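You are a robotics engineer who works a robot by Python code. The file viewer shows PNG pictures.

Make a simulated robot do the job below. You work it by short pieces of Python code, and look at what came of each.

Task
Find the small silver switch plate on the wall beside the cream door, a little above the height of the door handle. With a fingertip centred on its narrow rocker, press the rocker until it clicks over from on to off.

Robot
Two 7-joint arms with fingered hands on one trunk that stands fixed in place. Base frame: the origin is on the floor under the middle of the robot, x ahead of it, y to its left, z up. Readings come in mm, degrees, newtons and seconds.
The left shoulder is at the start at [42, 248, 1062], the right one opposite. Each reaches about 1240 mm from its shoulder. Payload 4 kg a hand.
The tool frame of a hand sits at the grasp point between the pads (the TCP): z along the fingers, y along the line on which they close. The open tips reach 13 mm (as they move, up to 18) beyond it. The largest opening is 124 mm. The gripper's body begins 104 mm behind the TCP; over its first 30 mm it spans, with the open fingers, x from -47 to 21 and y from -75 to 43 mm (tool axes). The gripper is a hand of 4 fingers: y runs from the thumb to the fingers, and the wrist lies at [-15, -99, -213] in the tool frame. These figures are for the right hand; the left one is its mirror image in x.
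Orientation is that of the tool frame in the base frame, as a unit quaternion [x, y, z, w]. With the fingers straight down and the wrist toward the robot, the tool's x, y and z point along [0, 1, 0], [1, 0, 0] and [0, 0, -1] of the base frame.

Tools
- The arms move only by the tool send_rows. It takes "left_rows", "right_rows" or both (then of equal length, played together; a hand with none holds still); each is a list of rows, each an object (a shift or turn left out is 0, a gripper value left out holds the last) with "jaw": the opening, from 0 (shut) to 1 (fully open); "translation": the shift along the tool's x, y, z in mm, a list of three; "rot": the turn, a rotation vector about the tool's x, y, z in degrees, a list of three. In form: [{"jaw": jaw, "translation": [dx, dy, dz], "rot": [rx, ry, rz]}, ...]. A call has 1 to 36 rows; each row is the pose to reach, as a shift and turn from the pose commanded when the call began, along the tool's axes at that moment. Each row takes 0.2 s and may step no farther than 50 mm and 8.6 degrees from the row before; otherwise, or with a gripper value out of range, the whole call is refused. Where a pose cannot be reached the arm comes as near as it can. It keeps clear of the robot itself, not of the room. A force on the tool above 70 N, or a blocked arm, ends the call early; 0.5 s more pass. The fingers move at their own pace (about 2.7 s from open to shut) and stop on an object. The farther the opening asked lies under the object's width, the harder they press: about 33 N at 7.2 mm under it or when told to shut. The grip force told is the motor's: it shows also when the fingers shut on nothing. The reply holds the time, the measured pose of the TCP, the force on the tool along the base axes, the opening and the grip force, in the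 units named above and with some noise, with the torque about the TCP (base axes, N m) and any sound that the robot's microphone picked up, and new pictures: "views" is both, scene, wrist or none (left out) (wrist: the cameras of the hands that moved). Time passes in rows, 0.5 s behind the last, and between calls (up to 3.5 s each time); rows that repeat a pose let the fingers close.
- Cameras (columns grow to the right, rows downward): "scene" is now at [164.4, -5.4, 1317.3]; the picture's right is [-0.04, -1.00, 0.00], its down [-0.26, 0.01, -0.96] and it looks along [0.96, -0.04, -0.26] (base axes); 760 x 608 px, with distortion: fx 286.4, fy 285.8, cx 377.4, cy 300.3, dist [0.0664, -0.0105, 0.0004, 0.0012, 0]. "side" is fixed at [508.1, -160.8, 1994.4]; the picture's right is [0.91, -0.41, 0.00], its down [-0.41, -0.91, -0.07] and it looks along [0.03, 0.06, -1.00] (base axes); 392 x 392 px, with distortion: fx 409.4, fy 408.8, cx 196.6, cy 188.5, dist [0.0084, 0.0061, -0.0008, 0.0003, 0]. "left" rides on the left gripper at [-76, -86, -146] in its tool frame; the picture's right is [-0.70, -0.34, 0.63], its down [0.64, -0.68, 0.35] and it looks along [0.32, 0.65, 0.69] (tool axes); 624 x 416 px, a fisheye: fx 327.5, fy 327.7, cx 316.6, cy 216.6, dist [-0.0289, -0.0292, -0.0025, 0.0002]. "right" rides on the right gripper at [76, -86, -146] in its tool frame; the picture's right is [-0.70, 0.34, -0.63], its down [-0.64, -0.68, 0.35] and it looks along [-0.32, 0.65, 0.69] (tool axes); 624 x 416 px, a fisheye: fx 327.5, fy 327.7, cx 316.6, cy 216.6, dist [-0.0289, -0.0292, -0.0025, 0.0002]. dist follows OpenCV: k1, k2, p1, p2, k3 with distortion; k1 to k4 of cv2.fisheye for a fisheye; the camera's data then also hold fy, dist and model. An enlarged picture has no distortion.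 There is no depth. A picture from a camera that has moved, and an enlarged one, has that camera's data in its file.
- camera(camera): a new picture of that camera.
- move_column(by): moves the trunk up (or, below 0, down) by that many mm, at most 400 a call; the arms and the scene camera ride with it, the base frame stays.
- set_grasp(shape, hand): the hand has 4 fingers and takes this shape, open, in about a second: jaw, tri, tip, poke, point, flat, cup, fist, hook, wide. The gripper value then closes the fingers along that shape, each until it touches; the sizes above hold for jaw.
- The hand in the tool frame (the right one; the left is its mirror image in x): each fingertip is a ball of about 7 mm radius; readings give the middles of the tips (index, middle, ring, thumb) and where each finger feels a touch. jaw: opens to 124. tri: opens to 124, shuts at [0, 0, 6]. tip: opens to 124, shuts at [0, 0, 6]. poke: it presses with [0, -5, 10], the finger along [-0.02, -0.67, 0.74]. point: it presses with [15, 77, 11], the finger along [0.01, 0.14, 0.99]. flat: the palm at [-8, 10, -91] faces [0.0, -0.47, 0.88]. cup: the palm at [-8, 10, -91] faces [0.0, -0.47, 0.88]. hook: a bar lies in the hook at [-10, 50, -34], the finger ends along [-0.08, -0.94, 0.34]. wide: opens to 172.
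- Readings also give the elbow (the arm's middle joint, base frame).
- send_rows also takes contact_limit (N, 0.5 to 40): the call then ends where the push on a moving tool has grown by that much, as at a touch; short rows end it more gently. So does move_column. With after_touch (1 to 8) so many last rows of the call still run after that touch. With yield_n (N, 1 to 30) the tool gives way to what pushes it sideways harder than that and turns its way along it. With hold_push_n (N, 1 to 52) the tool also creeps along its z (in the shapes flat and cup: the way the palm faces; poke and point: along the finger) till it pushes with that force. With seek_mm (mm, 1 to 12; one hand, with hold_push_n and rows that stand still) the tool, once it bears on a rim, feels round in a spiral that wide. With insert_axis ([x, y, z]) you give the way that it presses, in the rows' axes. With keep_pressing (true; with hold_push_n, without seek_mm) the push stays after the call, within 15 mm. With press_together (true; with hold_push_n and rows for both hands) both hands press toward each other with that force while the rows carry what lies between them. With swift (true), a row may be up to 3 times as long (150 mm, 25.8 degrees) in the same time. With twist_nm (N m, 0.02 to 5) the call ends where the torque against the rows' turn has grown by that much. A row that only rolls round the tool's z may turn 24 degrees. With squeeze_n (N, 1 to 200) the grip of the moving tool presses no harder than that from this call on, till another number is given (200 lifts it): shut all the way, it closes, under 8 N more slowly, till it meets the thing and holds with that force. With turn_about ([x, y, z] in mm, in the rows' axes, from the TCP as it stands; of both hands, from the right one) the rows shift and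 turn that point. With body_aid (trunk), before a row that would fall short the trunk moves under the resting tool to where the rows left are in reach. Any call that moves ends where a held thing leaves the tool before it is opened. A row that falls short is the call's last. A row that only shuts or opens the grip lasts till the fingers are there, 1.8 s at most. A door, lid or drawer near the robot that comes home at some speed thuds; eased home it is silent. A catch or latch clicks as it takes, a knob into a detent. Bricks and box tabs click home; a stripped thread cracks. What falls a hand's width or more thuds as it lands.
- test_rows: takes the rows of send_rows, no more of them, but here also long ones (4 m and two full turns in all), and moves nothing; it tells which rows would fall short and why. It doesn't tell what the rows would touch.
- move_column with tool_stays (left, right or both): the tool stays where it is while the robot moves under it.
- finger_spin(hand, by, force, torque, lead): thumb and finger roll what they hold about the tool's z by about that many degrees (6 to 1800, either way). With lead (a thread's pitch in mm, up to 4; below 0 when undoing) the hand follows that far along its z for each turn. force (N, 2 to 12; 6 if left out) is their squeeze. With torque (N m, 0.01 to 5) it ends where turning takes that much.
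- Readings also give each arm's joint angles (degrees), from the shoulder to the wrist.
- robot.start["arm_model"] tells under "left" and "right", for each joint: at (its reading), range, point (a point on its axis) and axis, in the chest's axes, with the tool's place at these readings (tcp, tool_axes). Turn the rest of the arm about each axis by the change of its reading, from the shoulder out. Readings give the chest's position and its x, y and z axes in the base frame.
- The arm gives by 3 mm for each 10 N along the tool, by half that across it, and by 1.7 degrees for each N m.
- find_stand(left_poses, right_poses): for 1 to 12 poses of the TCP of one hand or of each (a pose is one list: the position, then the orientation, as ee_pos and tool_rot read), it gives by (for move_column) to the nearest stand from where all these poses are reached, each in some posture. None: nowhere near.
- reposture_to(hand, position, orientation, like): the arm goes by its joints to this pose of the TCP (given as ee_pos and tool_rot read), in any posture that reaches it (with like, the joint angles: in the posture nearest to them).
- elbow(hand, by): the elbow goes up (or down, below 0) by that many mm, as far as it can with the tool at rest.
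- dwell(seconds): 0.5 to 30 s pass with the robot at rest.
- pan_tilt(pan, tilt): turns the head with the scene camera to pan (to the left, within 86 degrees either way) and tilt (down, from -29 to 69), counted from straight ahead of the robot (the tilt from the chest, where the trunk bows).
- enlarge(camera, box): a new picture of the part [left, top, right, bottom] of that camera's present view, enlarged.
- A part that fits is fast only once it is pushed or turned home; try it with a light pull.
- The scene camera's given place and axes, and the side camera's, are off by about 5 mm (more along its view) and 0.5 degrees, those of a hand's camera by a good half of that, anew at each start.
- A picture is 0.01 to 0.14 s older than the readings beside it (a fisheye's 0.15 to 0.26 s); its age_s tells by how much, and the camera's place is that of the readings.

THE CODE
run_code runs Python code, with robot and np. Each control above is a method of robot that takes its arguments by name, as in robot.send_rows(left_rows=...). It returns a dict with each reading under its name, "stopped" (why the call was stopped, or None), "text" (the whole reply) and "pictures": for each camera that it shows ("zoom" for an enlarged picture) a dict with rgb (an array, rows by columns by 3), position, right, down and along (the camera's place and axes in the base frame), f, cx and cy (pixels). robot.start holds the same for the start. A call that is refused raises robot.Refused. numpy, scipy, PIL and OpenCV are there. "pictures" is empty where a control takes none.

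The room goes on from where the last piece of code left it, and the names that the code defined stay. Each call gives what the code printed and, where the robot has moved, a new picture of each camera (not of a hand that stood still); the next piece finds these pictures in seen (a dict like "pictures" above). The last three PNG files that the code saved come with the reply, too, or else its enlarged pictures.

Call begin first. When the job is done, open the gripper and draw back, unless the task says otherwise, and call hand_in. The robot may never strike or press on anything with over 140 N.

Request:
begin()

```text
The code runs in /workdir/runs/start0.
t: 0.0
left_ee_pos: [617.7, 136.8, 1294.1]
left_tool_rot: [0.707, 0.707, 0.0, -0.002]
left_wrist_force: [-0.3, 0.7, -0.2]
left_ft_torque: [0.01, -0.01, 0.0]
left_width: 123.8
left_grip_force: 0.1
left_shape: jaw
left_fingertips: [[-8.8, 68.9, 4.6], [9.0, 69.1, 4.7], [25.9, 69.2, 0.3], [-0.7, -69.4, 0.5]]
left_joint angles: [116.5, 35.9, -55.8, 106.6, 80.2, -115.5, 63.7]
left_elbow: [452.2, 528.4, 1216.1]
right_ee_pos: [521.3, -358.6, 1335.5]
right_tool_rot: [0.707, 0.707, 0.0, -0.002]
right_wrist_force: [0.3, -0.4, 0.1]
right_ft_torque: [0.04, -0.01, 0.0]
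right_width: 124.0
right_grip_force: 0.1
right_shape: jaw
right_fingertips: [[7.6, 69.0, 4.6], [-8.7, 69.0, 5.0], [-25.0, 69.8, 0.4], [-0.4, -69.0, 1.3]]
right_joint angles: [123.4, 59.3, -54.3, 110.7, -87.3, 115.5, -130.1]
right_elbow: [301.2, -680.2, 1201.9]
trunk travel left (down, up): [-225.0, 253.0]
chest position: [7.9, -0.2, 1065.8]
chest axes: [[0.9875, 0.0002, -0.1577], [0.0, 1.0, 0.0014], [0.1577, -0.0014, 0.9875]]
head pan, tilt: [-2.1, 6.1]
at 0 s; pictures: scene, right, left, side
```

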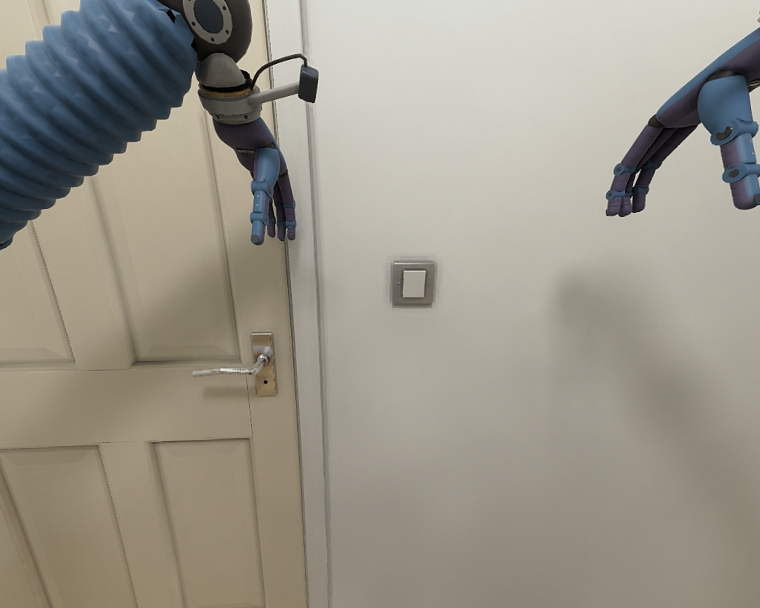

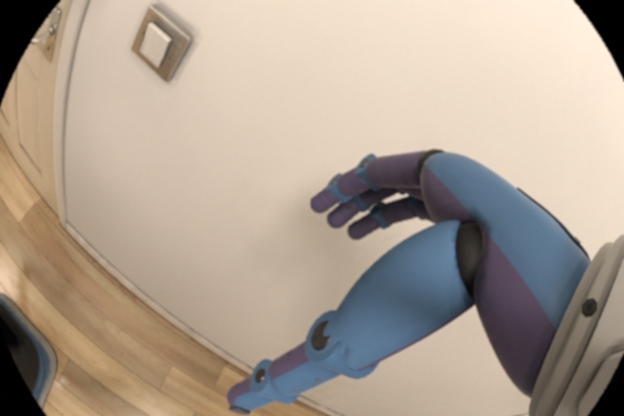

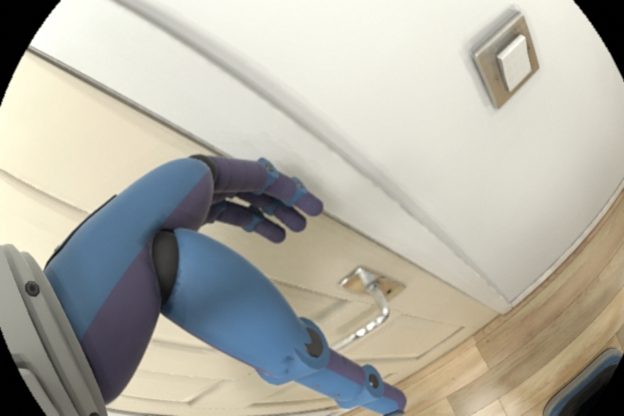

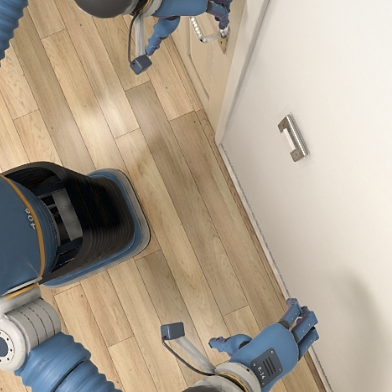

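```python
print(robot.start.keys())
for k,v in robot.start['pictures'].items():
    print(k,{a:b for a,b in v.items() if a!='rgb'})
from PIL import Image
z={}
for cam,box in [('scene',[373,244,453,324]),('left',[455,0,565,115]),('right',[112,0,212,100]),('side',[260,105,325,170])]:
    r=robot.enlarge(camera=cam,box=box)
    p=r['pictures']['zoom']
    z[cam]=p
    print(cam,{a:b for a,b in p.items() if a!='rgb'},p['rgb'].shape)
    Image.fromarray(p['rgb']).save(f'z_{cam}.png')
```

```text
dict_keys(['stopped', 'text', 't', 'left_ee_pos', 'left_tool_rot', 'left_wrist_force', 'left_ft_torque', 'left_width', 'left_grip_force', 'left_shape', 'left_fingertips', 'left_joint angles', 'left_elbow', 'right_ee_pos', 'right_tool_rot', 'right_wrist_force', 'right_ft_torque', 'right_width', 'right_grip_force', 'right_shape', 'right_fingertips', 'right_joint angles', 'right_elbow', 'trunk travel left (down, up)', 'chest position', 'chest axes', 'head pan, tilt', 'pictures', 'arm_model'])
scene {'position': array([ 164.4,   -5.4, 1317.3]), 'right': array([-0.0366, -0.9993,  0.0045]), 'down': array([-0.2623,  0.0053, -0.965 ]), 'along': array([ 0.9643, -0.0365, -0.2623]), 'f': 286.4, 'cx': 377.4, 'cy': 300.3, 'fy': 285.8, 'dist': array([ 0.0664, -0.0105,  0.0004,  0.0012,  0.    ]), 'model': 'radial', 'age_s': 0.026}
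right {'position': array([ 435.8, -283.8, 1482.6]), 'right': array([ 0.3375, -0.698 ,  0.6316]), 'down': array([-0.6825, -0.6436, -0.3464]), 'along': array([ 0.6482, -0.3141, -0.6935]), 'f': 327.5, 'cx': 316.6, 'cy': 216.6, 'fy': 327.7, 'dist': array([-0.0289, -0.0292, -0.0025,  0.0002]), 'model': 'fisheye', 'age_s': 0.231}
left {'position': array([ 531.4,   59.3, 1439.1]), 'right': array([-0.3373, -0.6964, -0.6333]), 'down': array([-0.683 ,  0.6441, -0.3445]), 'along': array([ 0.6479,  0.3164, -0.693 ]), 'f': 327.5, 'cx': 316.6, 'cy': 216.6, 'fy': 327.7, 'dist': array([-0.0289, -0.0292, -0.0025,  0.0002]), 'model': 'fisheye', 'age_s': 0.184}
side {'position': array([ 508.1, -160.8, 1994.4]), 'right': array([ 0.9138, -0.4061,  0.    ]), 'down': array([-0.4052, -0.9116, -0.0694]), 'along': array([ 0.0282,  0.0635, -0.9976]), 'f': 409.4, 'cx': 196.6, 'cy': 188.5, 'fy': 408.8, 'dist': array([ 0.0084,  0.0061, -0.0008,  0.0003,  0.    ]), 'model': 'radial', 'age_s': 0.116}
scene {'position': array([ 164.4,   -5.4, 1317.3]), 'right': array([-0.0366, -0.9993,  0.0045]), 'down': array([-0.2623,  0.0053, -0.965 ]), 'along': array([ 0.9643, -0.0365, -0.2623]), 'f': 2170.6, 'cx': 111.5, 'cy': 426.7, 'age_s': 0.026} (607, 760, 3)
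left {'position': array([ 531.4,   59.3, 1439.1]), 'right': array([-0.3373, -0.6964, -0.6333]), 'down': array([-0.683 ,  0.6441, -0.3445]), 'along': array([ 0.6479,  0.3164, -0.693 ]), 'f': 632.3, 'cx': -298.5, 'cy': 823.1, 'age_s': 0.184} (624, 624, 3)
right {'position': array([ 435.8, -283.8, 1482.6]), 'right': array([ 0.3375, -0.698 ,  0.6316]), 'down': array([-0.6825, -0.6436, -0.3464]), 'along': array([ 0.6482, -0.3141, -0.6935]), 'f': 959.9, 'cx': 951.0, 'cy': 997.8, 'age_s': 0.231} (624, 624, 3)
side {'position': array([ 508.1, -160.8, 1994.4]), 'right': array([ 0.9138, -0.4061,  0.    ]), 'down': array([-0.4052, -0.9116, -0.0694]), 'along': array([ 0.0282,  0.0635, -0.9976]), 'f': 2466.9, 'cx': -381.3, 'cy': 503.4, 'age_s': 0.116} (392, 392, 3)
at 0 s; pictures: z_left.png, z_right.png, z_side.png
```

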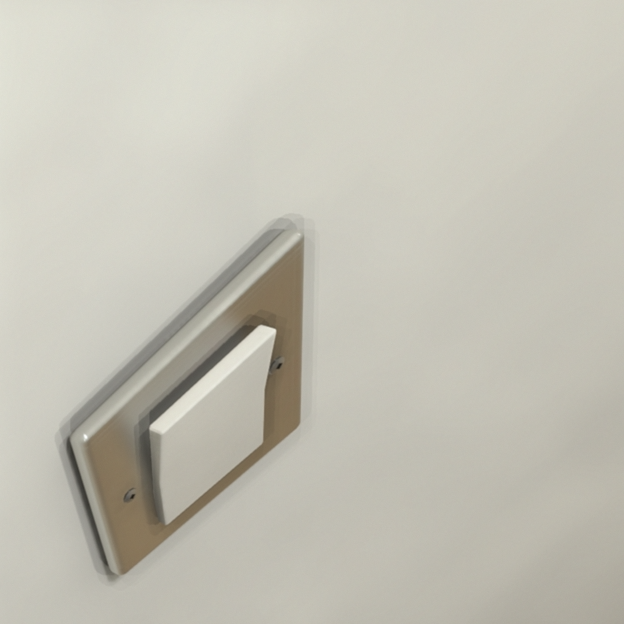

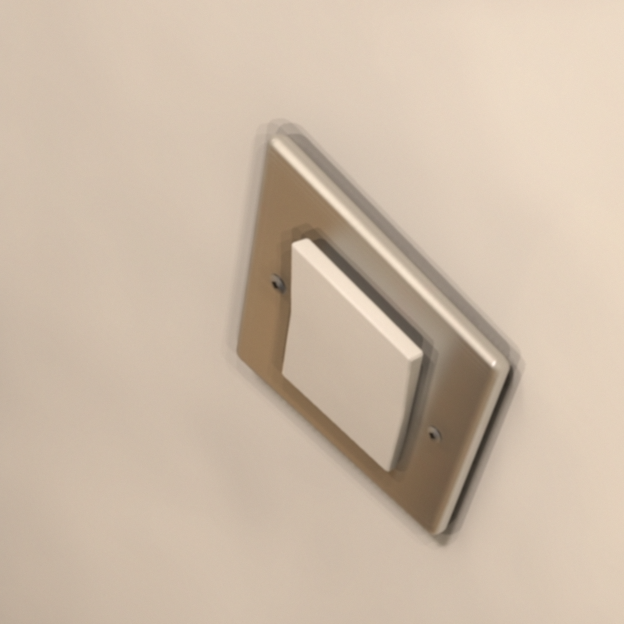

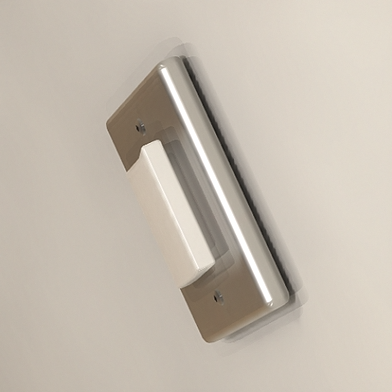

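View /workdir/runs/start0/z_scene.png

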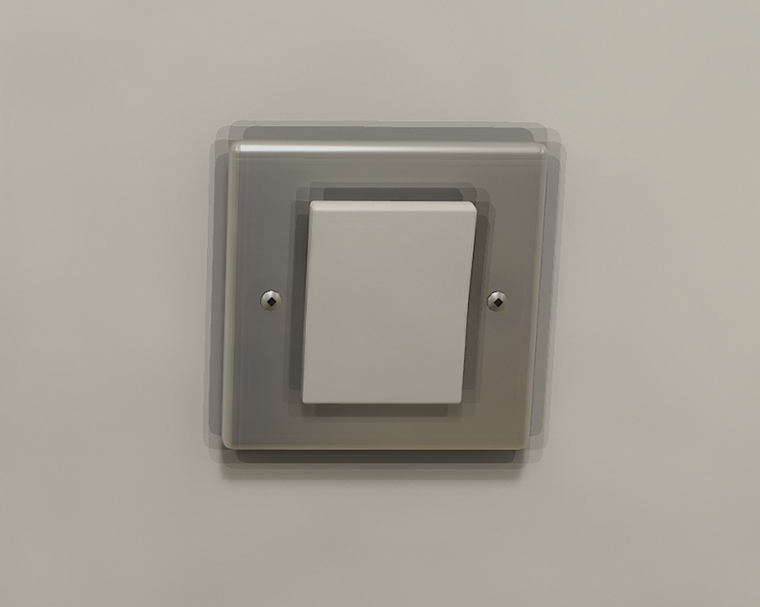

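```python
def ray(p,uv):
    d=p['right']*(uv[0]-p['cx'])/p['f']+p['down']*(uv[1]-p['cy'])/p['f']+p['along']
    return np.array(p['position'],float),d/np.linalg.norm(d)
def tri(rs):
    A=np.zeros((3,3));b=np.zeros(3)
    for o,d in rs:
        M=np.eye(3)-np.outer(d,d);A+=M;b+=M@o
    x=np.linalg.solve(A,b)
    return x,[round(float(np.linalg.norm(np.cross(x-o,d))),1) for o,d in rs]
pts={
'screwL':dict(scene=(271,300),left=(130,495),right=(277,284),side=(140,128)),
'screwR':dict(scene=(497,301),left=(278,365),right=(434,434),side=(218,297)),
'rTL':dict(scene=(311,209),left=(160,434),right=(293,245),side=(142,148)),
'rTR':dict(scene=(476,210),left=(275,332),right=(411,360),side=(197,270)),
'rBL':dict(scene=(303,402),left=(166,523),right=(283,373)),
'rBR':dict(scene=(461,403),left=(262,442),right=(389,470)),
'pTL':dict(scene=(236,149),left=(86,440),right=(274,143),side=(160,66)),
'pTR':dict(scene=(542,150),left=(300,236),right=(496,365),side=(268,306)),
'pBL':dict(scene=(228,446),left=(122,573),right=(238,352)),
'pBR':dict(scene=(524,447),left=(299,424),right=(436,532)),
}
P={}
for k,v in pts.items():
    x,e=tri([ray(z[c],uv) for c,uv in v.items()])
    P[k]=x
    print(k,x.round(1),e)
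print(robot.start['arm_model'])
```

```text
screwL [ 735.4  -68.7 1195.4] [2.1, 3.2, 1.4, 2.6]
screwR [ 735.2 -130.1 1195.1] [1.8, 3.3, 1.6, 3.0]
rTL [ 726.1  -77.8 1221.5] [2.1, 3.1, 1.6, 2.4]
rTR [ 725.7 -120.8 1221.3] [2.3, 3.3, 1.8, 2.8]
rBL [ 730.9  -78.7 1168.6] [1.2, 2.4, 1.6]
rBR [ 731.4 -121.6 1168. ] [1.2, 2.8, 1.8]
pTL [ 737.7  -58.7 1235.5] [2.3, 4.0, 1.8, 3.2]
pTR [ 737.2 -140.3 1235.7] [2.0, 3.2, 1.7, 2.4]
pBL [ 735.5  -58.9 1155.3] [1.0, 2.5, 1.8]
pBR [ 736.6 -141.4 1154.2] [1.1, 3.0, 2.3]
{'left': {'at': [116.49, 35.94, -55.77, 106.59, 80.17, -115.45, 63.69], 'range': [[-66.0, 170.0], [-23.0, 147.0], [-147.0, 147.0], [2.0, 144.0], [-164.0, 164.0], [-115.0, 115.0], [-172.0, 172.0]], 'point': [[34.7, 164.2, 1.2], [34.7, 249.5, 1.1], [147.5, 341.1, 57.8], [417.2, 530.4, 216.6], [439.2, 419.9, 327.2], [428.0, 156.0, 519.0], [467.8, 155.9, 481.0]], 'axis': [[-0.0002, -1.0, 0.0014], [-0.4504, 0.0013, 0.8928], [-0.723, -0.5872, -0.3638], [0.667, -0.4564, -0.5889], [0.0342, 0.8084, -0.5877], [-0.6195, -0.4443, -0.6472], [-0.7228, 0.0013, 0.691]], 'slides': [False, False, False, False, False, False, False], 'tcp': [560.2, 140.7, 324.6], 'tool_axes': [[0.0002, 1.0, -0.0017], [0.9869, 0.0001, 0.1614], [0.1614, -0.0017, -0.9869]]}, 'right': {'at': [123.38, 59.3, -54.27, 110.66, -87.31, 115.48, -130.05], 'range': [[-66.0, 170.0], [-23.0, 147.0], [-147.0, 147.0], [2.0, 144.0], [-164.0, 164.0], [-115.0, 115.0], [-172.0, 172.0]], 'point': [[34.6, -161.3, 1.6], [34.6, -246.6, 1.7], [100.8, -380.7, 46.1], [264.9, -678.4, 181.4], [296.7, -596.1, 312.3], [326.5, -370.2, 546.0], [366.2, -370.3, 508.0]], 'axis': [[-0.0002, -1.0, 0.0014], [0.5541, -0.0013, -0.8324], [0.4248, -0.8596, 0.2841], [-0.8679, -0.2974, 0.3979], [0.0911, 0.6921, 0.716], [-0.5286, 0.643, -0.5542], [0.7227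, -0.0016, -0.6912]], 'slides': [False, False, False, False, False, False, False], 'tcp': [458.6, -355.6, 351.5], 'tool_axes': [[0.0007, 1.0, -0.0016], [0.9869, -0.0005, 0.1612], [0.1612, -0.0017, -0.9869]]}}
at 0 s; pictures: none, as the robot has not moved
```

```python
from scipy.spatial.transform import Rotation as Rot
r=robot.set_grasp(shape='point',hand='right')
print(r['text'])
last=r
def pose(r,h='right'):
    return np.array(r[h+'_ee_pos'],float),Rot.from_quat(r[h+'_tool_rot'])
def rows_to(r,pos,R,h='right',step=30,astep=6,n=None):
    p0,R0=pose(r,h)
    d=R0.inv().apply(np.array(pos)-p0); rv=(R0.inv()*R).as_rotvec(degrees=True)
    if n is None: n=int(max(1,np.ceil(np.linalg.norm(d)/step),np.ceil(np.linalg.norm(rv)/astep)))
    return [dict(translation=(d*i/n).tolist(),rot=(rv*i/n).tolist()) for i in range(1,n+1)]
Rf=Rot.from_matrix(np.array([[0,1,0],[0,0,1],[1,0,0]]).T)
tipT=np.array([15,77,11.])
goal=np.array([640,-100,1211.])-Rf.apply(tipT)
print(goal,Rf.as_quat())
rows=rows_to(r,goal,Rf)
print(len(rows))
print(robot.test_rows(right_rows=rows)['text'])
print(robot.find_stand(right_poses=[list(goal)+list(Rf.as_quat()),list(goal+[95,0,0])+list(Rf.as_quat())])['text'])
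```

```text
t: 1.6
left_ee_pos: [617.5, 136.5, 1294.2]
left_tool_rot: [0.707, 0.707, 0.0, -0.002]
left_wrist_force: [-0.5, 0.4, -0.2]
left_ft_torque: [0.0, -0.02, 0.02]
left_width: 123.8
left_grip_force: 0.0
left_shape: jaw
left_fingertips: [[-8.8, 68.9, 4.6], [9.0, 69.1, 4.7], [25.9, 69.2, 0.3], [-0.7, -69.4, 0.5]]
left_joint angles: [116.5, 35.9, -55.8, 106.6, 80.2, -115.5, 63.7]
left_elbow: [451.8, 525.4, 1216.3]
right_ee_pos: [521.1, -358.5, 1335.8]
right_tool_rot: [0.707, 0.707, 0.0, -0.002]
right_wrist_force: [-0.5, 0.4, 0.1]
right_ft_torque: [-0.01, 0.03, -0.01]
right_width: 0.0
right_grip_force: 0.1
right_shape: point
right_fingertips: [[14.0, 78.1, 3.9], [-8.8, -11.9, -69.1], [-24.8, -14.0, -71.5], [20.1, 49.5, -31.3]]
right_joint angles: [123.4, 59.3, -54.2, 110.6, -87.2, 115.5, -130.0]
right_elbow: [298.4, -679.0, 1204.2]
trunk travel left (down, up): [-225.0, 253.0]
chest position: [7.9, -0.2, 1065.8]
chest axes: [[0.9875, 0.0002, -0.1577], [0.0, 1.0, 0.0014], [0.1577, -0.0014, 0.9875]]
head pan, tilt: [-2.1, 6.1]
[ 629. -115. 1134.] [0.5 0.5 0.5 0.5]
16
right hand would fall short: row 10, 11, 12, 13, 14, 15, 16 (row 10: joint 4 at its end (1 is at the shoulder); short by 19.0 mm and 5.0 degrees; another posture of the arm reaches the last pose; with body_aid the robot looks for a place from which the rows are in reach)
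right fingertips at the last pose, as now bent (base frame): [[633.0, -100.0, 1213.0], [561.0, -124.0, 1123.0], [557.0, -138.0, 1120.0], [598.0, -94.0, 1185.0]]
by: 0.0
at 2 s; pictures: scene, right, side
```

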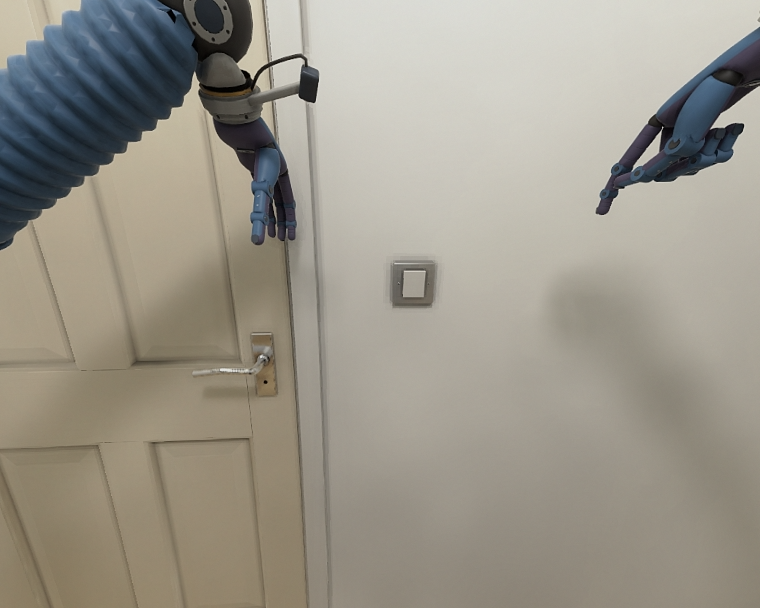

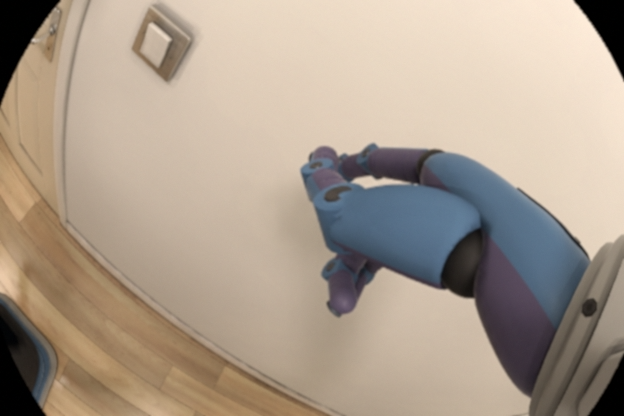

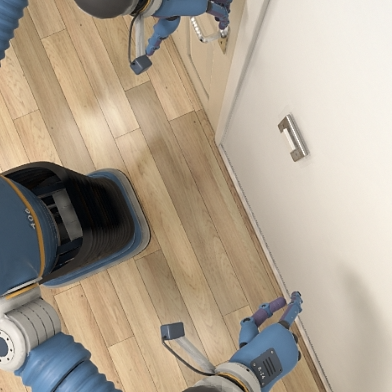

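```python
def path(r,wps,h='right',step=30,astep=6):
    p0,R0=pose(r,h); rows=[]; pa,Ra=p0,R0
    for pb,Rb in wps:
        pb=np.array(pb,float)
        rv=(Ra.inv()*Rb).as_rotvec(degrees=True)
        n=int(max(1,np.ceil(np.linalg.norm(pb-pa)/step),np.ceil(np.linalg.norm(rv)/astep)))
        for i in range(1,n+1):
            p=pa+(pb-pa)*i/n; R=Ra*Rot.from_rotvec(rv*i/n,degrees=True)
            rows.append(dict(translation=R0.inv().apply(p-p0).tolist(),rot=(R0.inv()*R).as_rotvec(degrees=True).tolist()))
        pa,Ra=pb,Rb
    return rows
for pitch in (8,15,25):
  for yaw in (0,10,20):
    R=Rot.from_euler('z',yaw,degrees=True)*Rot.from_euler('y',pitch,degrees=True)*Rf
    g=np.array([660,-100,1211.])-R.apply(tipT)
    rows=path(last,[(g,R),(g+[75,0,0],R)])
    print(pitch,yaw,len(rows),robot.test_rows(right_rows=rows)['text'])
```

```text
8 0 17 right hand would fall short: row 10, 11, 12, 13, 14, 15, 16, 17 (row 10: joint 4 at its end (1 is at the shoulder); short by 23.0 mm and 6.0 degrees; another posture of the arm reaches the last pose; with body_aid the robot looks for a place from which the rows are in reach)
right fingertips at the last pose, as now bent (base frame): [[728.0, -100.0, 1214.0], [645.0, -124.0, 1135.0], [640.0, -138.0, 1132.0], [690.0, -94.0, 1191.0]]
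8 10 17 right hand would fall short: row 10, 11, 12, 13, 14, 15, 16, 17 (row 10: joint 4 at its end (1 is at the shoulder); short by 17.0 mm and 5.0 degrees; another posture of the arm reaches the last pose; with body_aid the robot looks for a place from which the rows are in reach)
right fingertips at the last pose, as now bent (base frame): [[728.0, -101.0, 1214.0], [650.0, -139.0, 1135.0], [648.0, -154.0, 1132.0], [689.0, -102.0, 1191.0]]
8 20 18 right hand would fall short: row 11, 12, 13, 14, 15, 16, 17, 18 (row 11: joint 4 at its end (1 is at the shoulder); short by 6.0 mm and 1.0 degrees; another posture of the arm reaches the last pose; with body_aid the robot looks for a place from which the rows are in reach)
right fingertips at the last pose, as now bent (base frame): [[729.0, -102.0, 1214.0], [658.0, -154.0, 1135.0], [659.0, -168.0, 1132.0], [690.0, -110.0, 1191.0]]
15 0 16 right hand would fall short: row 10, 11, 12, 13, 14, 15, 16 (row 10: joint 4 at its end (1 is at the shoulder); short by 25.0 mm and 6.0 degrees; another posture of the arm reaches the last pose; with body_aid the robot looks for a place from which the rows are in reach)
right fingertips at the last pose, as now bent (base frame): [[728.0, -100.0, 1215.0], [636.0, -124.0, 1146.0], [631.0, -138.0, 1144.0], [687.0, -94.0, 1197.0]]
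15 10 16 right hand would fall short: row 10, 11, 12, 13, 14, 15, 16 (row 10: joint 4 at its end (1 is at the shoulder); short by 20.0 mm and 5.0 degrees; another posture of the arm reaches the last pose; with body_aid the robot looks for a place from which the rows are in reach)
right fingertips at the last pose, as now bent (base frame): [[729.0, -101.0, 1215.0], [641.0, -141.0, 1146.0], [639.0, -156.0, 1144.0], [687.0, -102.0, 1197.0]]
15 20 16 right hand would fall short: row 11, 12, 13, 14, 15 (row 11: joint 4 at its end (1 is at the shoulder); short by 25.0 mm and 6.0 degrees; another posture of the arm reaches the last pose; with body_aid the robot looks for a place from which the rows are in reach)
right fingertips at the last pose, as now bent (base frame): [[729.0, -102.0, 1215.0], [650.0, -157.0, 1146.0], [650.0, -171.0, 1144.0], [688.0, -111.0, 1197.0]]
25 0 14 right hand would fall short: row 9, 10, 11, 13, 14 (row 9: joint 4 at its end (1 is at the shoulder); short by 10.0 mm and 2.0 degrees; another posture of the arm reaches the last pose; with body_aid the robot looks for a place from which the rows are in reach)
right fingertips at the last pose, as now bent (base frame): [[729.0, -100.0, 1216.0], [626.0, -124.0, 1164.0], [621.0, -138.0, 1163.0], [685.0, -94.0, 1205.0]]
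25 10 14 right hand would fall short: row 9, 10, 11, 12, 13, 14 (row 9: joint 4 at its end (1 is at the shoulder); short by 9.0 mm and 2.0 degrees; another posture of the arm reaches the last pose; with body_aid the robot looks for a place from which the rows are in reach)
right fingertips at the last pose, as now bent (base frame): [[729.0, -101.0, 1216.0], [632.0, -143.0, 1165.0], [629.0, -157.0, 1164.0], [685.0, -103.0, 1205.0]]
25 20 15 right hand would fall short: row 11, 12 (row 11: joint 4 at its end (1 is at the shoulder); short by 9.0 mm and 2.0 degrees; another posture of the arm reaches the last pose; with body_aid the robot looks for a place from which the rows are in reach)
right fingertips at the last pose, as now bent (base frame): [[729.0, -102.0, 1216.0], [641.0, -160.0, 1165.0], [641.0, -175.0, 1164.0], [686.0, -111.0, 1205.0]]
at 2 s; pictures: scene, side
```

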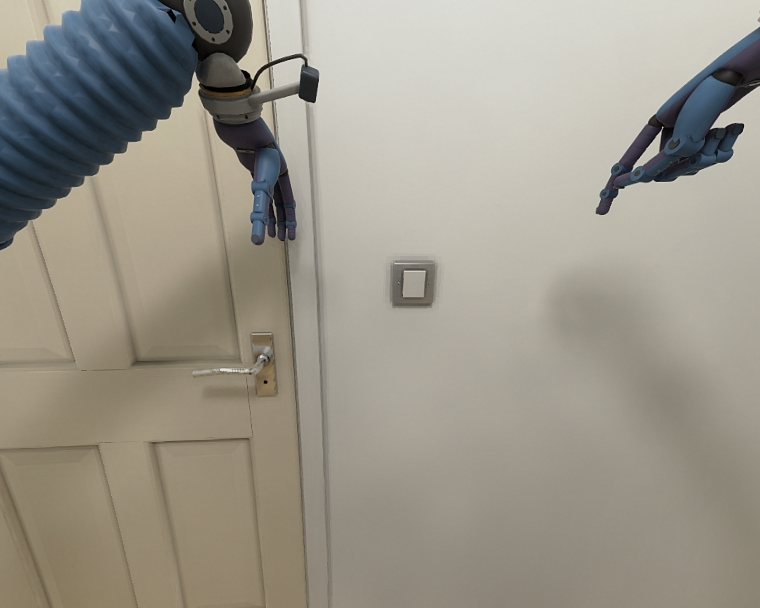

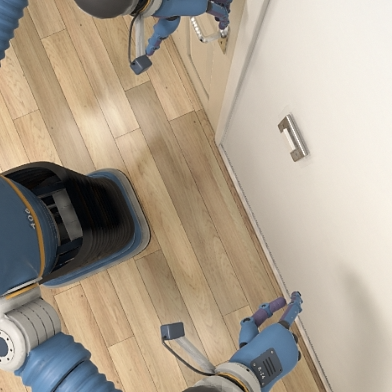

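```python
tipL=np.array([-15,77,11.])
for pitch in (8,15,25):
  for yaw in (0,-10):
    R=Rot.from_euler('z',yaw,degrees=True)*Rot.from_euler('y',pitch,degrees=True)*Rf
    g=np.array([660,-100,1211.])-R.apply(tipL)
    rows=path(last,[(g,R),(g+[75,0,0],R)],h='left')
    print(pitch,yaw,len(rows),robot.test_rows(left_rows=rows)['text'])
```

```text
8 0 17 every row is in reach
left fingertips at the last pose, as now bent (base frame): [[727.0, -91.0, 1205.0], [727.0, -74.0, 1205.0], [722.0, -57.0, 1207.0], [704.0, -84.0, 1069.0]]
8 -10 17 every row is in reach
left fingertips at the last pose, as now bent (base frame): [[729.0, -90.0, 1205.0], [731.0, -74.0, 1205.0], [730.0, -56.0, 1207.0], [707.0, -79.0, 1069.0]]
15 0 16 every row is in reach
left fingertips at the last pose, as now bent (base frame): [[726.0, -91.0, 1206.0], [726.0, -74.0, 1206.0], [722.0, -57.0, 1208.0], [687.0, -84.0, 1074.0]]
15 -10 16 every row is in reach
left fingertips at the last pose, as now bent (base frame): [[728.0, -90.0, 1206.0], [731.0, -73.0, 1206.0], [729.0, -56.0, 1208.0], [691.0, -76.0, 1074.0]]
25 0 14 every row is in reach
left fingertips at the last pose, as now bent (base frame): [[725.0, -91.0, 1208.0], [725.0, -74.0, 1208.0], [721.0, -57.0, 1211.0], [664.0, -84.0, 1084.0]]
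25 -10 14 every row is in reach
left fingertips at the last pose, as now bent (base frame): [[727.0, -90.0, 1208.0], [730.0, -73.0, 1208.0], [729.0, -56.0, 1211.0], [668.0, -72.0, 1084.0]]
at 2 s; pictures: scene, side
```

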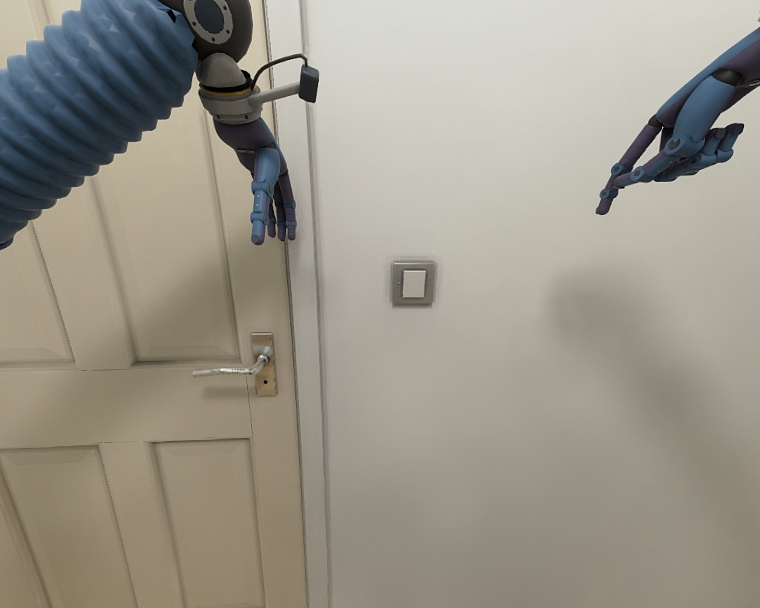

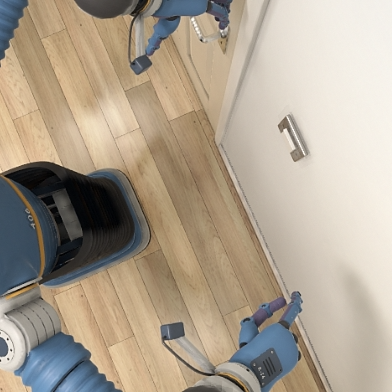

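```python
def show(r,h='left'):
    print('stopped',r['stopped'])
    print('\n'.join(l for l in r['text'].split('\n') if not l.startswith('right' if h=='left' else 'left')))
    p,R=pose(r,h)
    print('index centre',(p+R.apply(r[h+'_fingertips'][0])).round(1))
p,R=pose(last,'left')
last=robot.send_rows(left_rows=path(last,[(p+[-40,0,0],R)],h='left',step=20))
last=robot.set_grasp(shape='point',hand='left')
show(last)
RL=Rot.from_euler('y',10,degrees=True)*Rf
tipC=np.array(last['left_fingertips'][0])
g=np.array([650,-100,1211.])-RL.apply(tipC)
rows=path(last,[(g,RL)],h='left',step=20,astep=4)
t=robot.test_rows(left_rows=rows)['text'];print(len(rows),t)
if t.startswith('every row'):
    last=robot.send_rows(left_rows=rows+[rows[-1]]*2)
    show(last)
```

```text
stopped None
t: 5.0
left_ee_pos: [575.7, 137.9, 1294.0]
left_tool_rot: [0.707, 0.707, 0.0, -0.002]
left_wrist_force: [0.3, -0.6, 0.1]
left_ft_torque: [0.01, -0.04, -0.01]
left_width: 116.3
left_grip_force: 0.1
left_shape: point
left_fingertips: [[-14.4, 77.5, 3.8], [10.4, -12.9, -64.0], [23.7, -14.4, -71.4], [-22.1, 50.4, -29.9]]
left_joint angles: [122.5, 39.6, -61.2, 111.0, 87.1, -112.4, 68.2]
left_elbow: [420.6, 555.0, 1247.0]
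trunk travel left (down, up): [-225.0, 253.0]
chest position: [7.6, -0.1, 1066.3]
chest axes: [[0.9876, 0.0002, -0.157], [0.0, 1.0, 0.0013], [0.157, -0.0012, 0.9876]]
head pan, tilt: [-2.1, 6.1]
index centre [ 653.2  123.5 1289.9]
21 every row is in reach
left fingertips at the last pose, as now bent (base frame): [[651.0, -99.0, 1212.0], [569.0, -76.0, 1135.0], [561.0, -62.0, 1135.0], [613.0, -107.0, 1192.0]]
stopped None
t: 10.3
left_ee_pos: [633.6, -85.1, 1136.7]
left_tool_rot: [0.541, 0.54, 0.455, 0.456]
left_wrist_force: [0.8, 0.2, -0.3]
left_mean force: [-0.22, -0.22, 0.42]
left_ft_torque: [0.01, -0.04, 0.04]
left_width: 116.3
left_grip_force: 0.1
left_shape: point
left_fingertips: [[-14.2, 76.1, 5.0], [9.6, -12.0, -70.0], [23.9, -13.3, -76.6], [-19.9, 47.9, -30.5]]
left_joint angles: [119.1, 18.1, -104.6, 131.6, -12.9, -115.3, 98.7]
left_elbow: [518.6, 378.1, 1225.3]
left joints allow a turn about the tool's z of: [120.0, 0.0]
trunk travel left (down, up): [-225.0, 253.0]
chest position: [7.9, -3.1, 1065.6]
chest axes: [[0.9872, 0.0004, -0.1592], [0.0001, 1.0, 0.0028], [0.1592, -0.0028, 0.9872]]
head pan, tilt: [-2.1, 6.1]
index centre [ 651.4  -99.3 1210.9]
at 10 s; pictures: scene, left, side
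```

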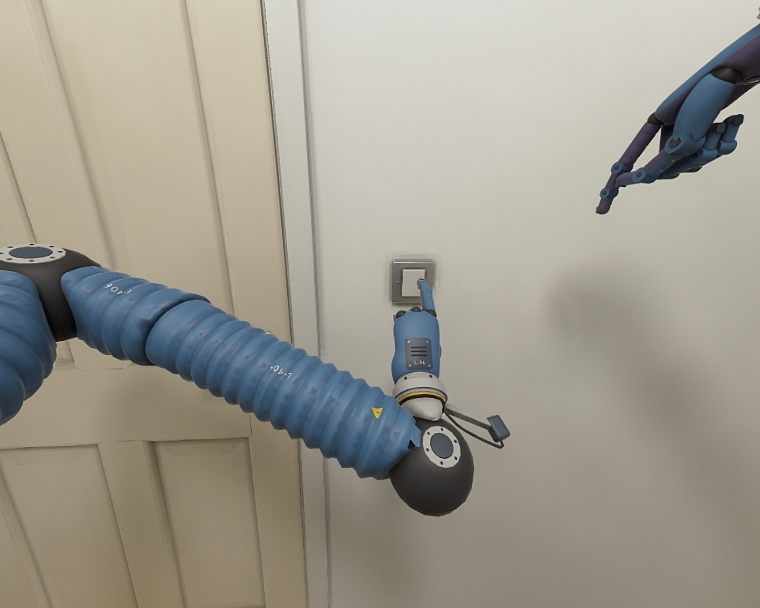

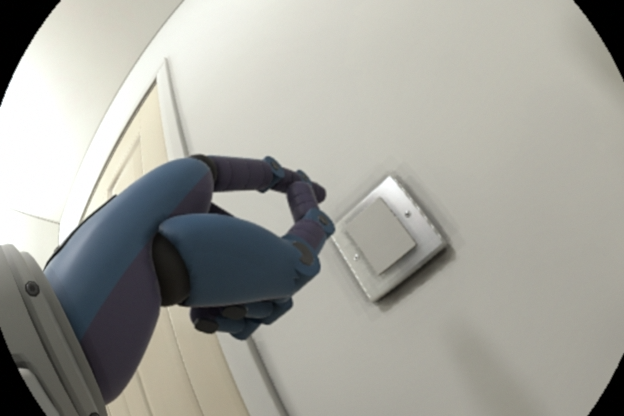

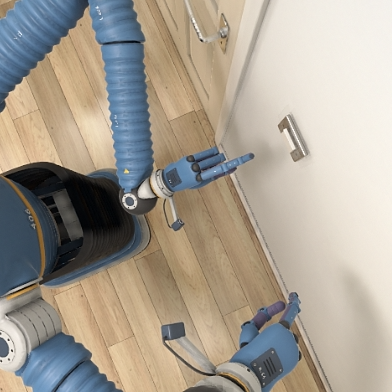

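```python
tipC=np.array(last['left_fingertips'][0])
g=np.array([705,-100,1211.])-RL.apply(tipC)
rows=path(last,[(g,RL)],h='left',step=10)
t=robot.test_rows(left_rows=rows)['text'];print(len(rows),t)
if t.startswith('every row'):
    last=robot.send_rows(left_rows=rows+[rows[-1]]*2,contact_limit=4)
    show(last)
z2={}
def zooms(lst,tag):
    out={}
    for cam,box in lst:
        p=robot.enlarge(camera=cam,box=box)['pictures']['zoom'];out[cam]=p
        Image.fromarray(p['rgb']).save(f'{tag}_{cam}.png')
    return out
z2=zooms([('left',[290,110,450,270]),('scene',[373,244,453,324]),('right',[112,0,212,100]),('side',[255,105,320,170])],'b')
```

```text
6 every row is in reach
left fingertips at the last pose, as now bent (base frame): [[706.0, -100.0, 1211.0], [616.0, -76.0, 1137.0], [610.0, -62.0, 1137.0], [665.0, -106.0, 1190.0]]
stopped None
t: 13.0
left_ee_pos: [687.1, -84.8, 1136.6]
left_tool_rot: [0.543, 0.542, 0.454, 0.453]
left_wrist_force: [-0.2, 0.4, 0.4]
left_mean force: [0.35, 0.07, -0.03]
left_ft_torque: [-0.01, -0.03, -0.01]
left_width: 116.3
left_grip_force: 0.0
left_shape: point
left_fingertips: [[-14.2, 76.1, 5.0], [9.6, -12.0, -70.0], [23.9, -13.3, -76.6], [-19.9, 47.9, -30.5]]
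left_joint angles: [118.3, 19.7, -105.0, 126.1, -13.1, -108.5, 100.3]
left_elbow: [516.1, 387.9, 1218.0]
left joints allow a turn about the tool's z of: [120.0, -100.0]
trunk travel left (down, up): [-225.0, 253.0]
chest position: [7.6, -3.6, 1063.8]
chest axes: [[0.9871, 0.0004, -0.1602], [0.0, 1.0, 0.0028], [0.1602, -0.0027, 0.9871]]
head pan, tilt: [-2.1, 6.1]
index centre [ 705.5  -99.2 1210.6]
at 13 s; pictures: scene, left, side, b_scene.png, b_right.png, b_side.png
```

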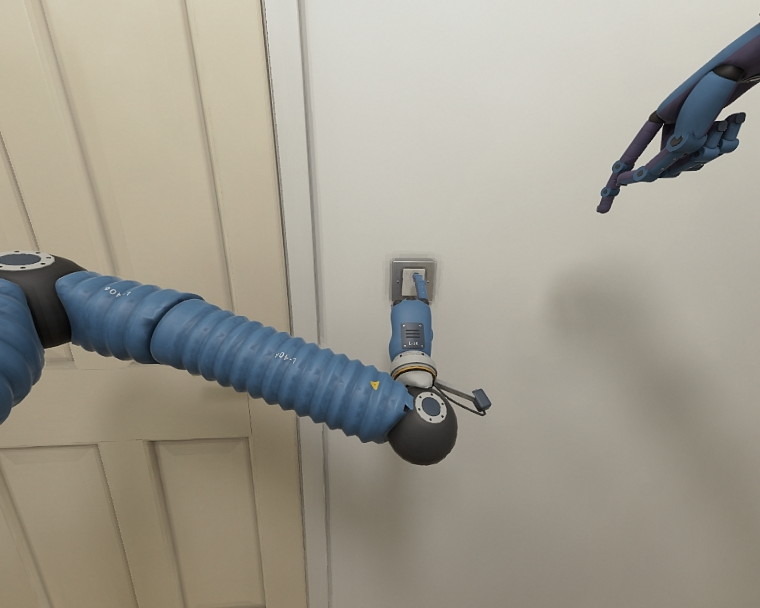

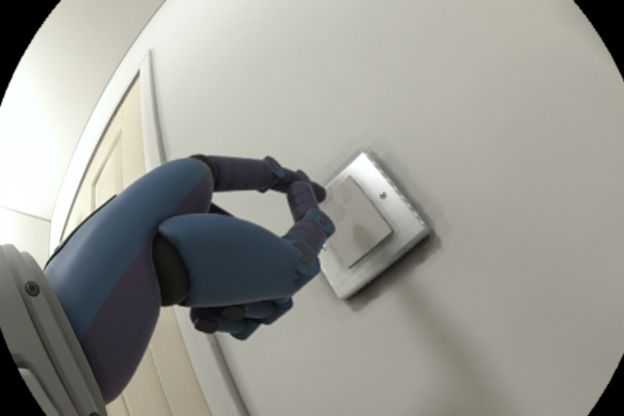

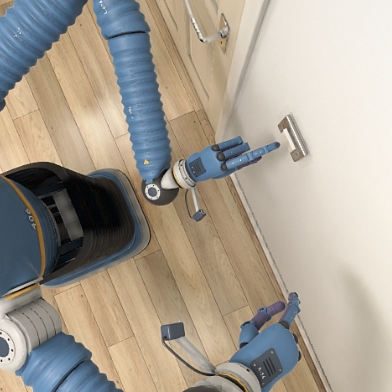

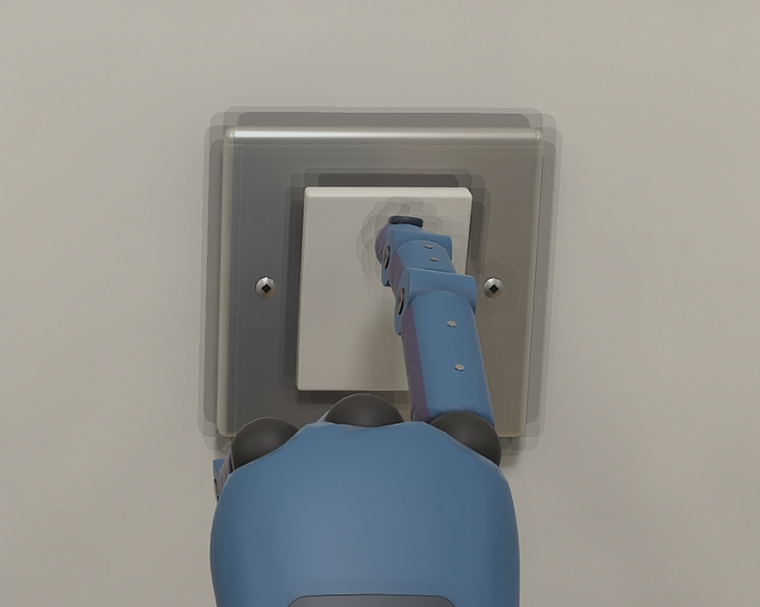

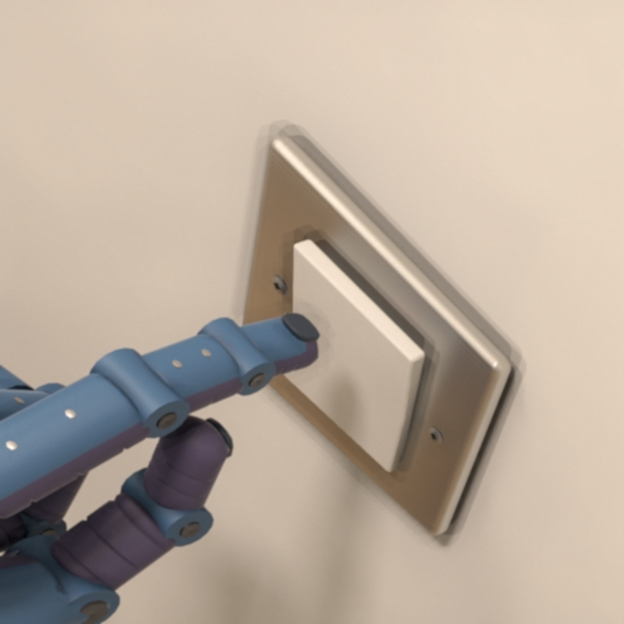

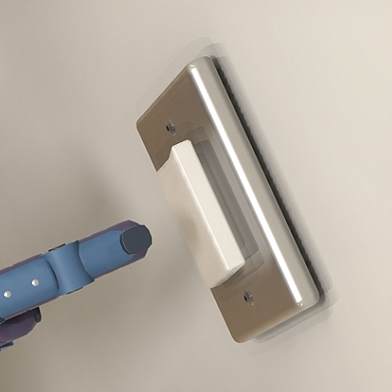

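```python
pts={
'screwL':dict(scene=(265,287),right=(279,285),side=(170,128)),
'screwR':dict(scene=(492,288),right=(436,435),side=(248,297)),
'rTL':dict(scene=(304,195),right=(295,246),side=(172,148)),
'rTR':dict(scene=(471,196),right=(413,361),side=(227,270)),
'nail':dict(scene=(406,221),right=(301,326),side=(137,239)),
'tip':dict(scene=(401,244),right=(296,344),side=(130,242)),
}
for k,v in pts.items():
    x,e=tri([ray(z2[c],uv) for c,uv in v.items()])
    print(k,x.round(1),e)
Image.fromarray(z2['left']['rgb']).save('c_left.png')
```

```text
screwL [ 737.1  -69.1 1195.4] [1.4, 2.3, 2.5]
screwR [ 737.  -130.6 1195.1] [1.3, 2.4, 2.9]
rTL [ 727.6  -78.2 1221.7] [1.4, 2.6, 2.4]
rTR [ 727.  -121.4 1221.8] [1.4, 2.5, 3.2]
nail [ 705.5 -100.4 1219.2] [1.6, 1.8, 2.9]
tip [ 704.8  -99.8 1213. ] [1.5, 2.5, 2.8]
at 13 s; pictures: c_left.png
```

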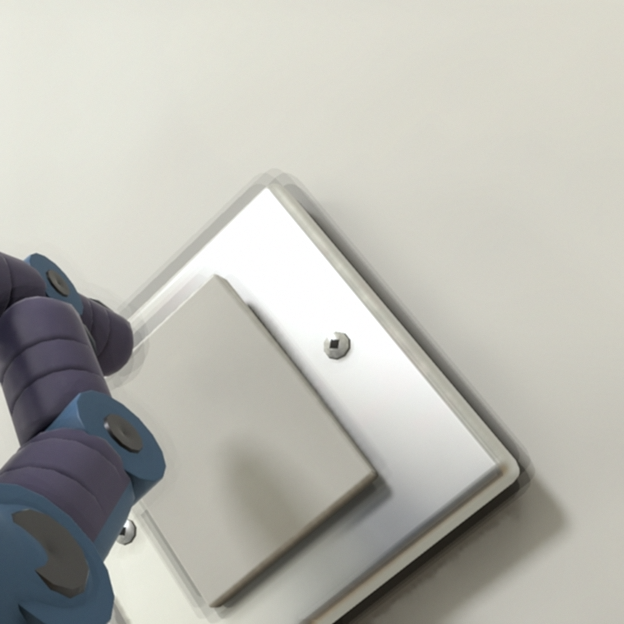

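```python
p,R=pose(last,'left')
rows=path(last,[(p+[11,0,-1],R)],h='left',step=3)
last=robot.send_rows(left_rows=rows,contact_limit=3)
show(last)
p,R=pose(last,'left')
rows=path(last,[(p+[12,0,0],R)],h='left',step=0.75)
last=robot.send_rows(left_rows=rows,contact_limit=6)
show(last)
z3=zooms([('scene',[373,244,453,324]),('right',[112,0,212,100]),('side',[255,105,320,170])],'d')
```

```text
stopped None
t: 14.4
left_ee_pos: [698.4, -86.8, 1134.7]
left_tool_rot: [0.543, 0.542, 0.454, 0.453]
left_wrist_force: [0.5, -0.3, 0.1]
left_ft_torque: [-0.01, 0.0, 0.0]
left_width: 116.3
left_grip_force: 0.0
left_shape: point
left_fingertips: [[-14.2, 76.1, 5.0], [9.6, -12.0, -70.0], [23.9, -13.3, -76.6], [-19.9, 47.9, -30.5]]
left_joint angles: [117.7, 19.8, -105.4, 124.8, -13.6, -107.3, 100.8]
left_elbow: [519.4, 386.7, 1216.6]
left joints allow a turn about the tool's z of: [120.0, -100.0]
trunk travel left (down, up): [-225.0, 253.0]
chest position: [7.4, -3.7, 1065.7]
chest axes: [[0.9876, 0.0004, -0.1572], [0.0, 1.0, 0.0028], [0.1572, -0.0027, 0.9876]]
head pan, tilt: [-2.1, 6.1]
index centre [ 716.8 -101.2 1208.7]
stopped None
t: 18.6
left_ee_pos: [709.3, -87.2, 1136.8]
left_tool_rot: [0.542, 0.541, 0.454, 0.455]
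left_wrist_force: [-2.0, 0.4, -0.1]
left_ft_torque: [-0.01, -0.14, -0.01]
left_width: 116.3
left_grip_force: 0.0
left_shape: point
left_fingertips: [[-14.2, 76.1, 5.0], [9.6, -12.0, -70.0], [23.9, -13.3, -76.6], [-19.9, 47.9, -30.5]]
left_touch: [[-14.4, 77.4, 10.3], -, -, -]
left_joint angles: [117.4, 19.9, -105.8, 123.4, -14.2, -106.1, 101.4]
left_elbow: [517.9, 390.8, 1214.6]
left joints allow a turn about the tool's z of: [120.0, -100.0]
trunk travel left (down, up): [-225.0, 253.0]
chest position: [6.8, -3.2, 1068.1]
chest axes: [[0.9878, 0.0004, -0.1557], [0.0, 1.0, 0.0027], [0.1557, -0.0026, 0.9878]]
head pan, tilt: [-2.1, 6.1]
heard: click
index centre [ 727.4 -101.4 1210.9]
at 19 s; pictures: scene, left, side, d_scene.png, d_right.png, d_side.png
```

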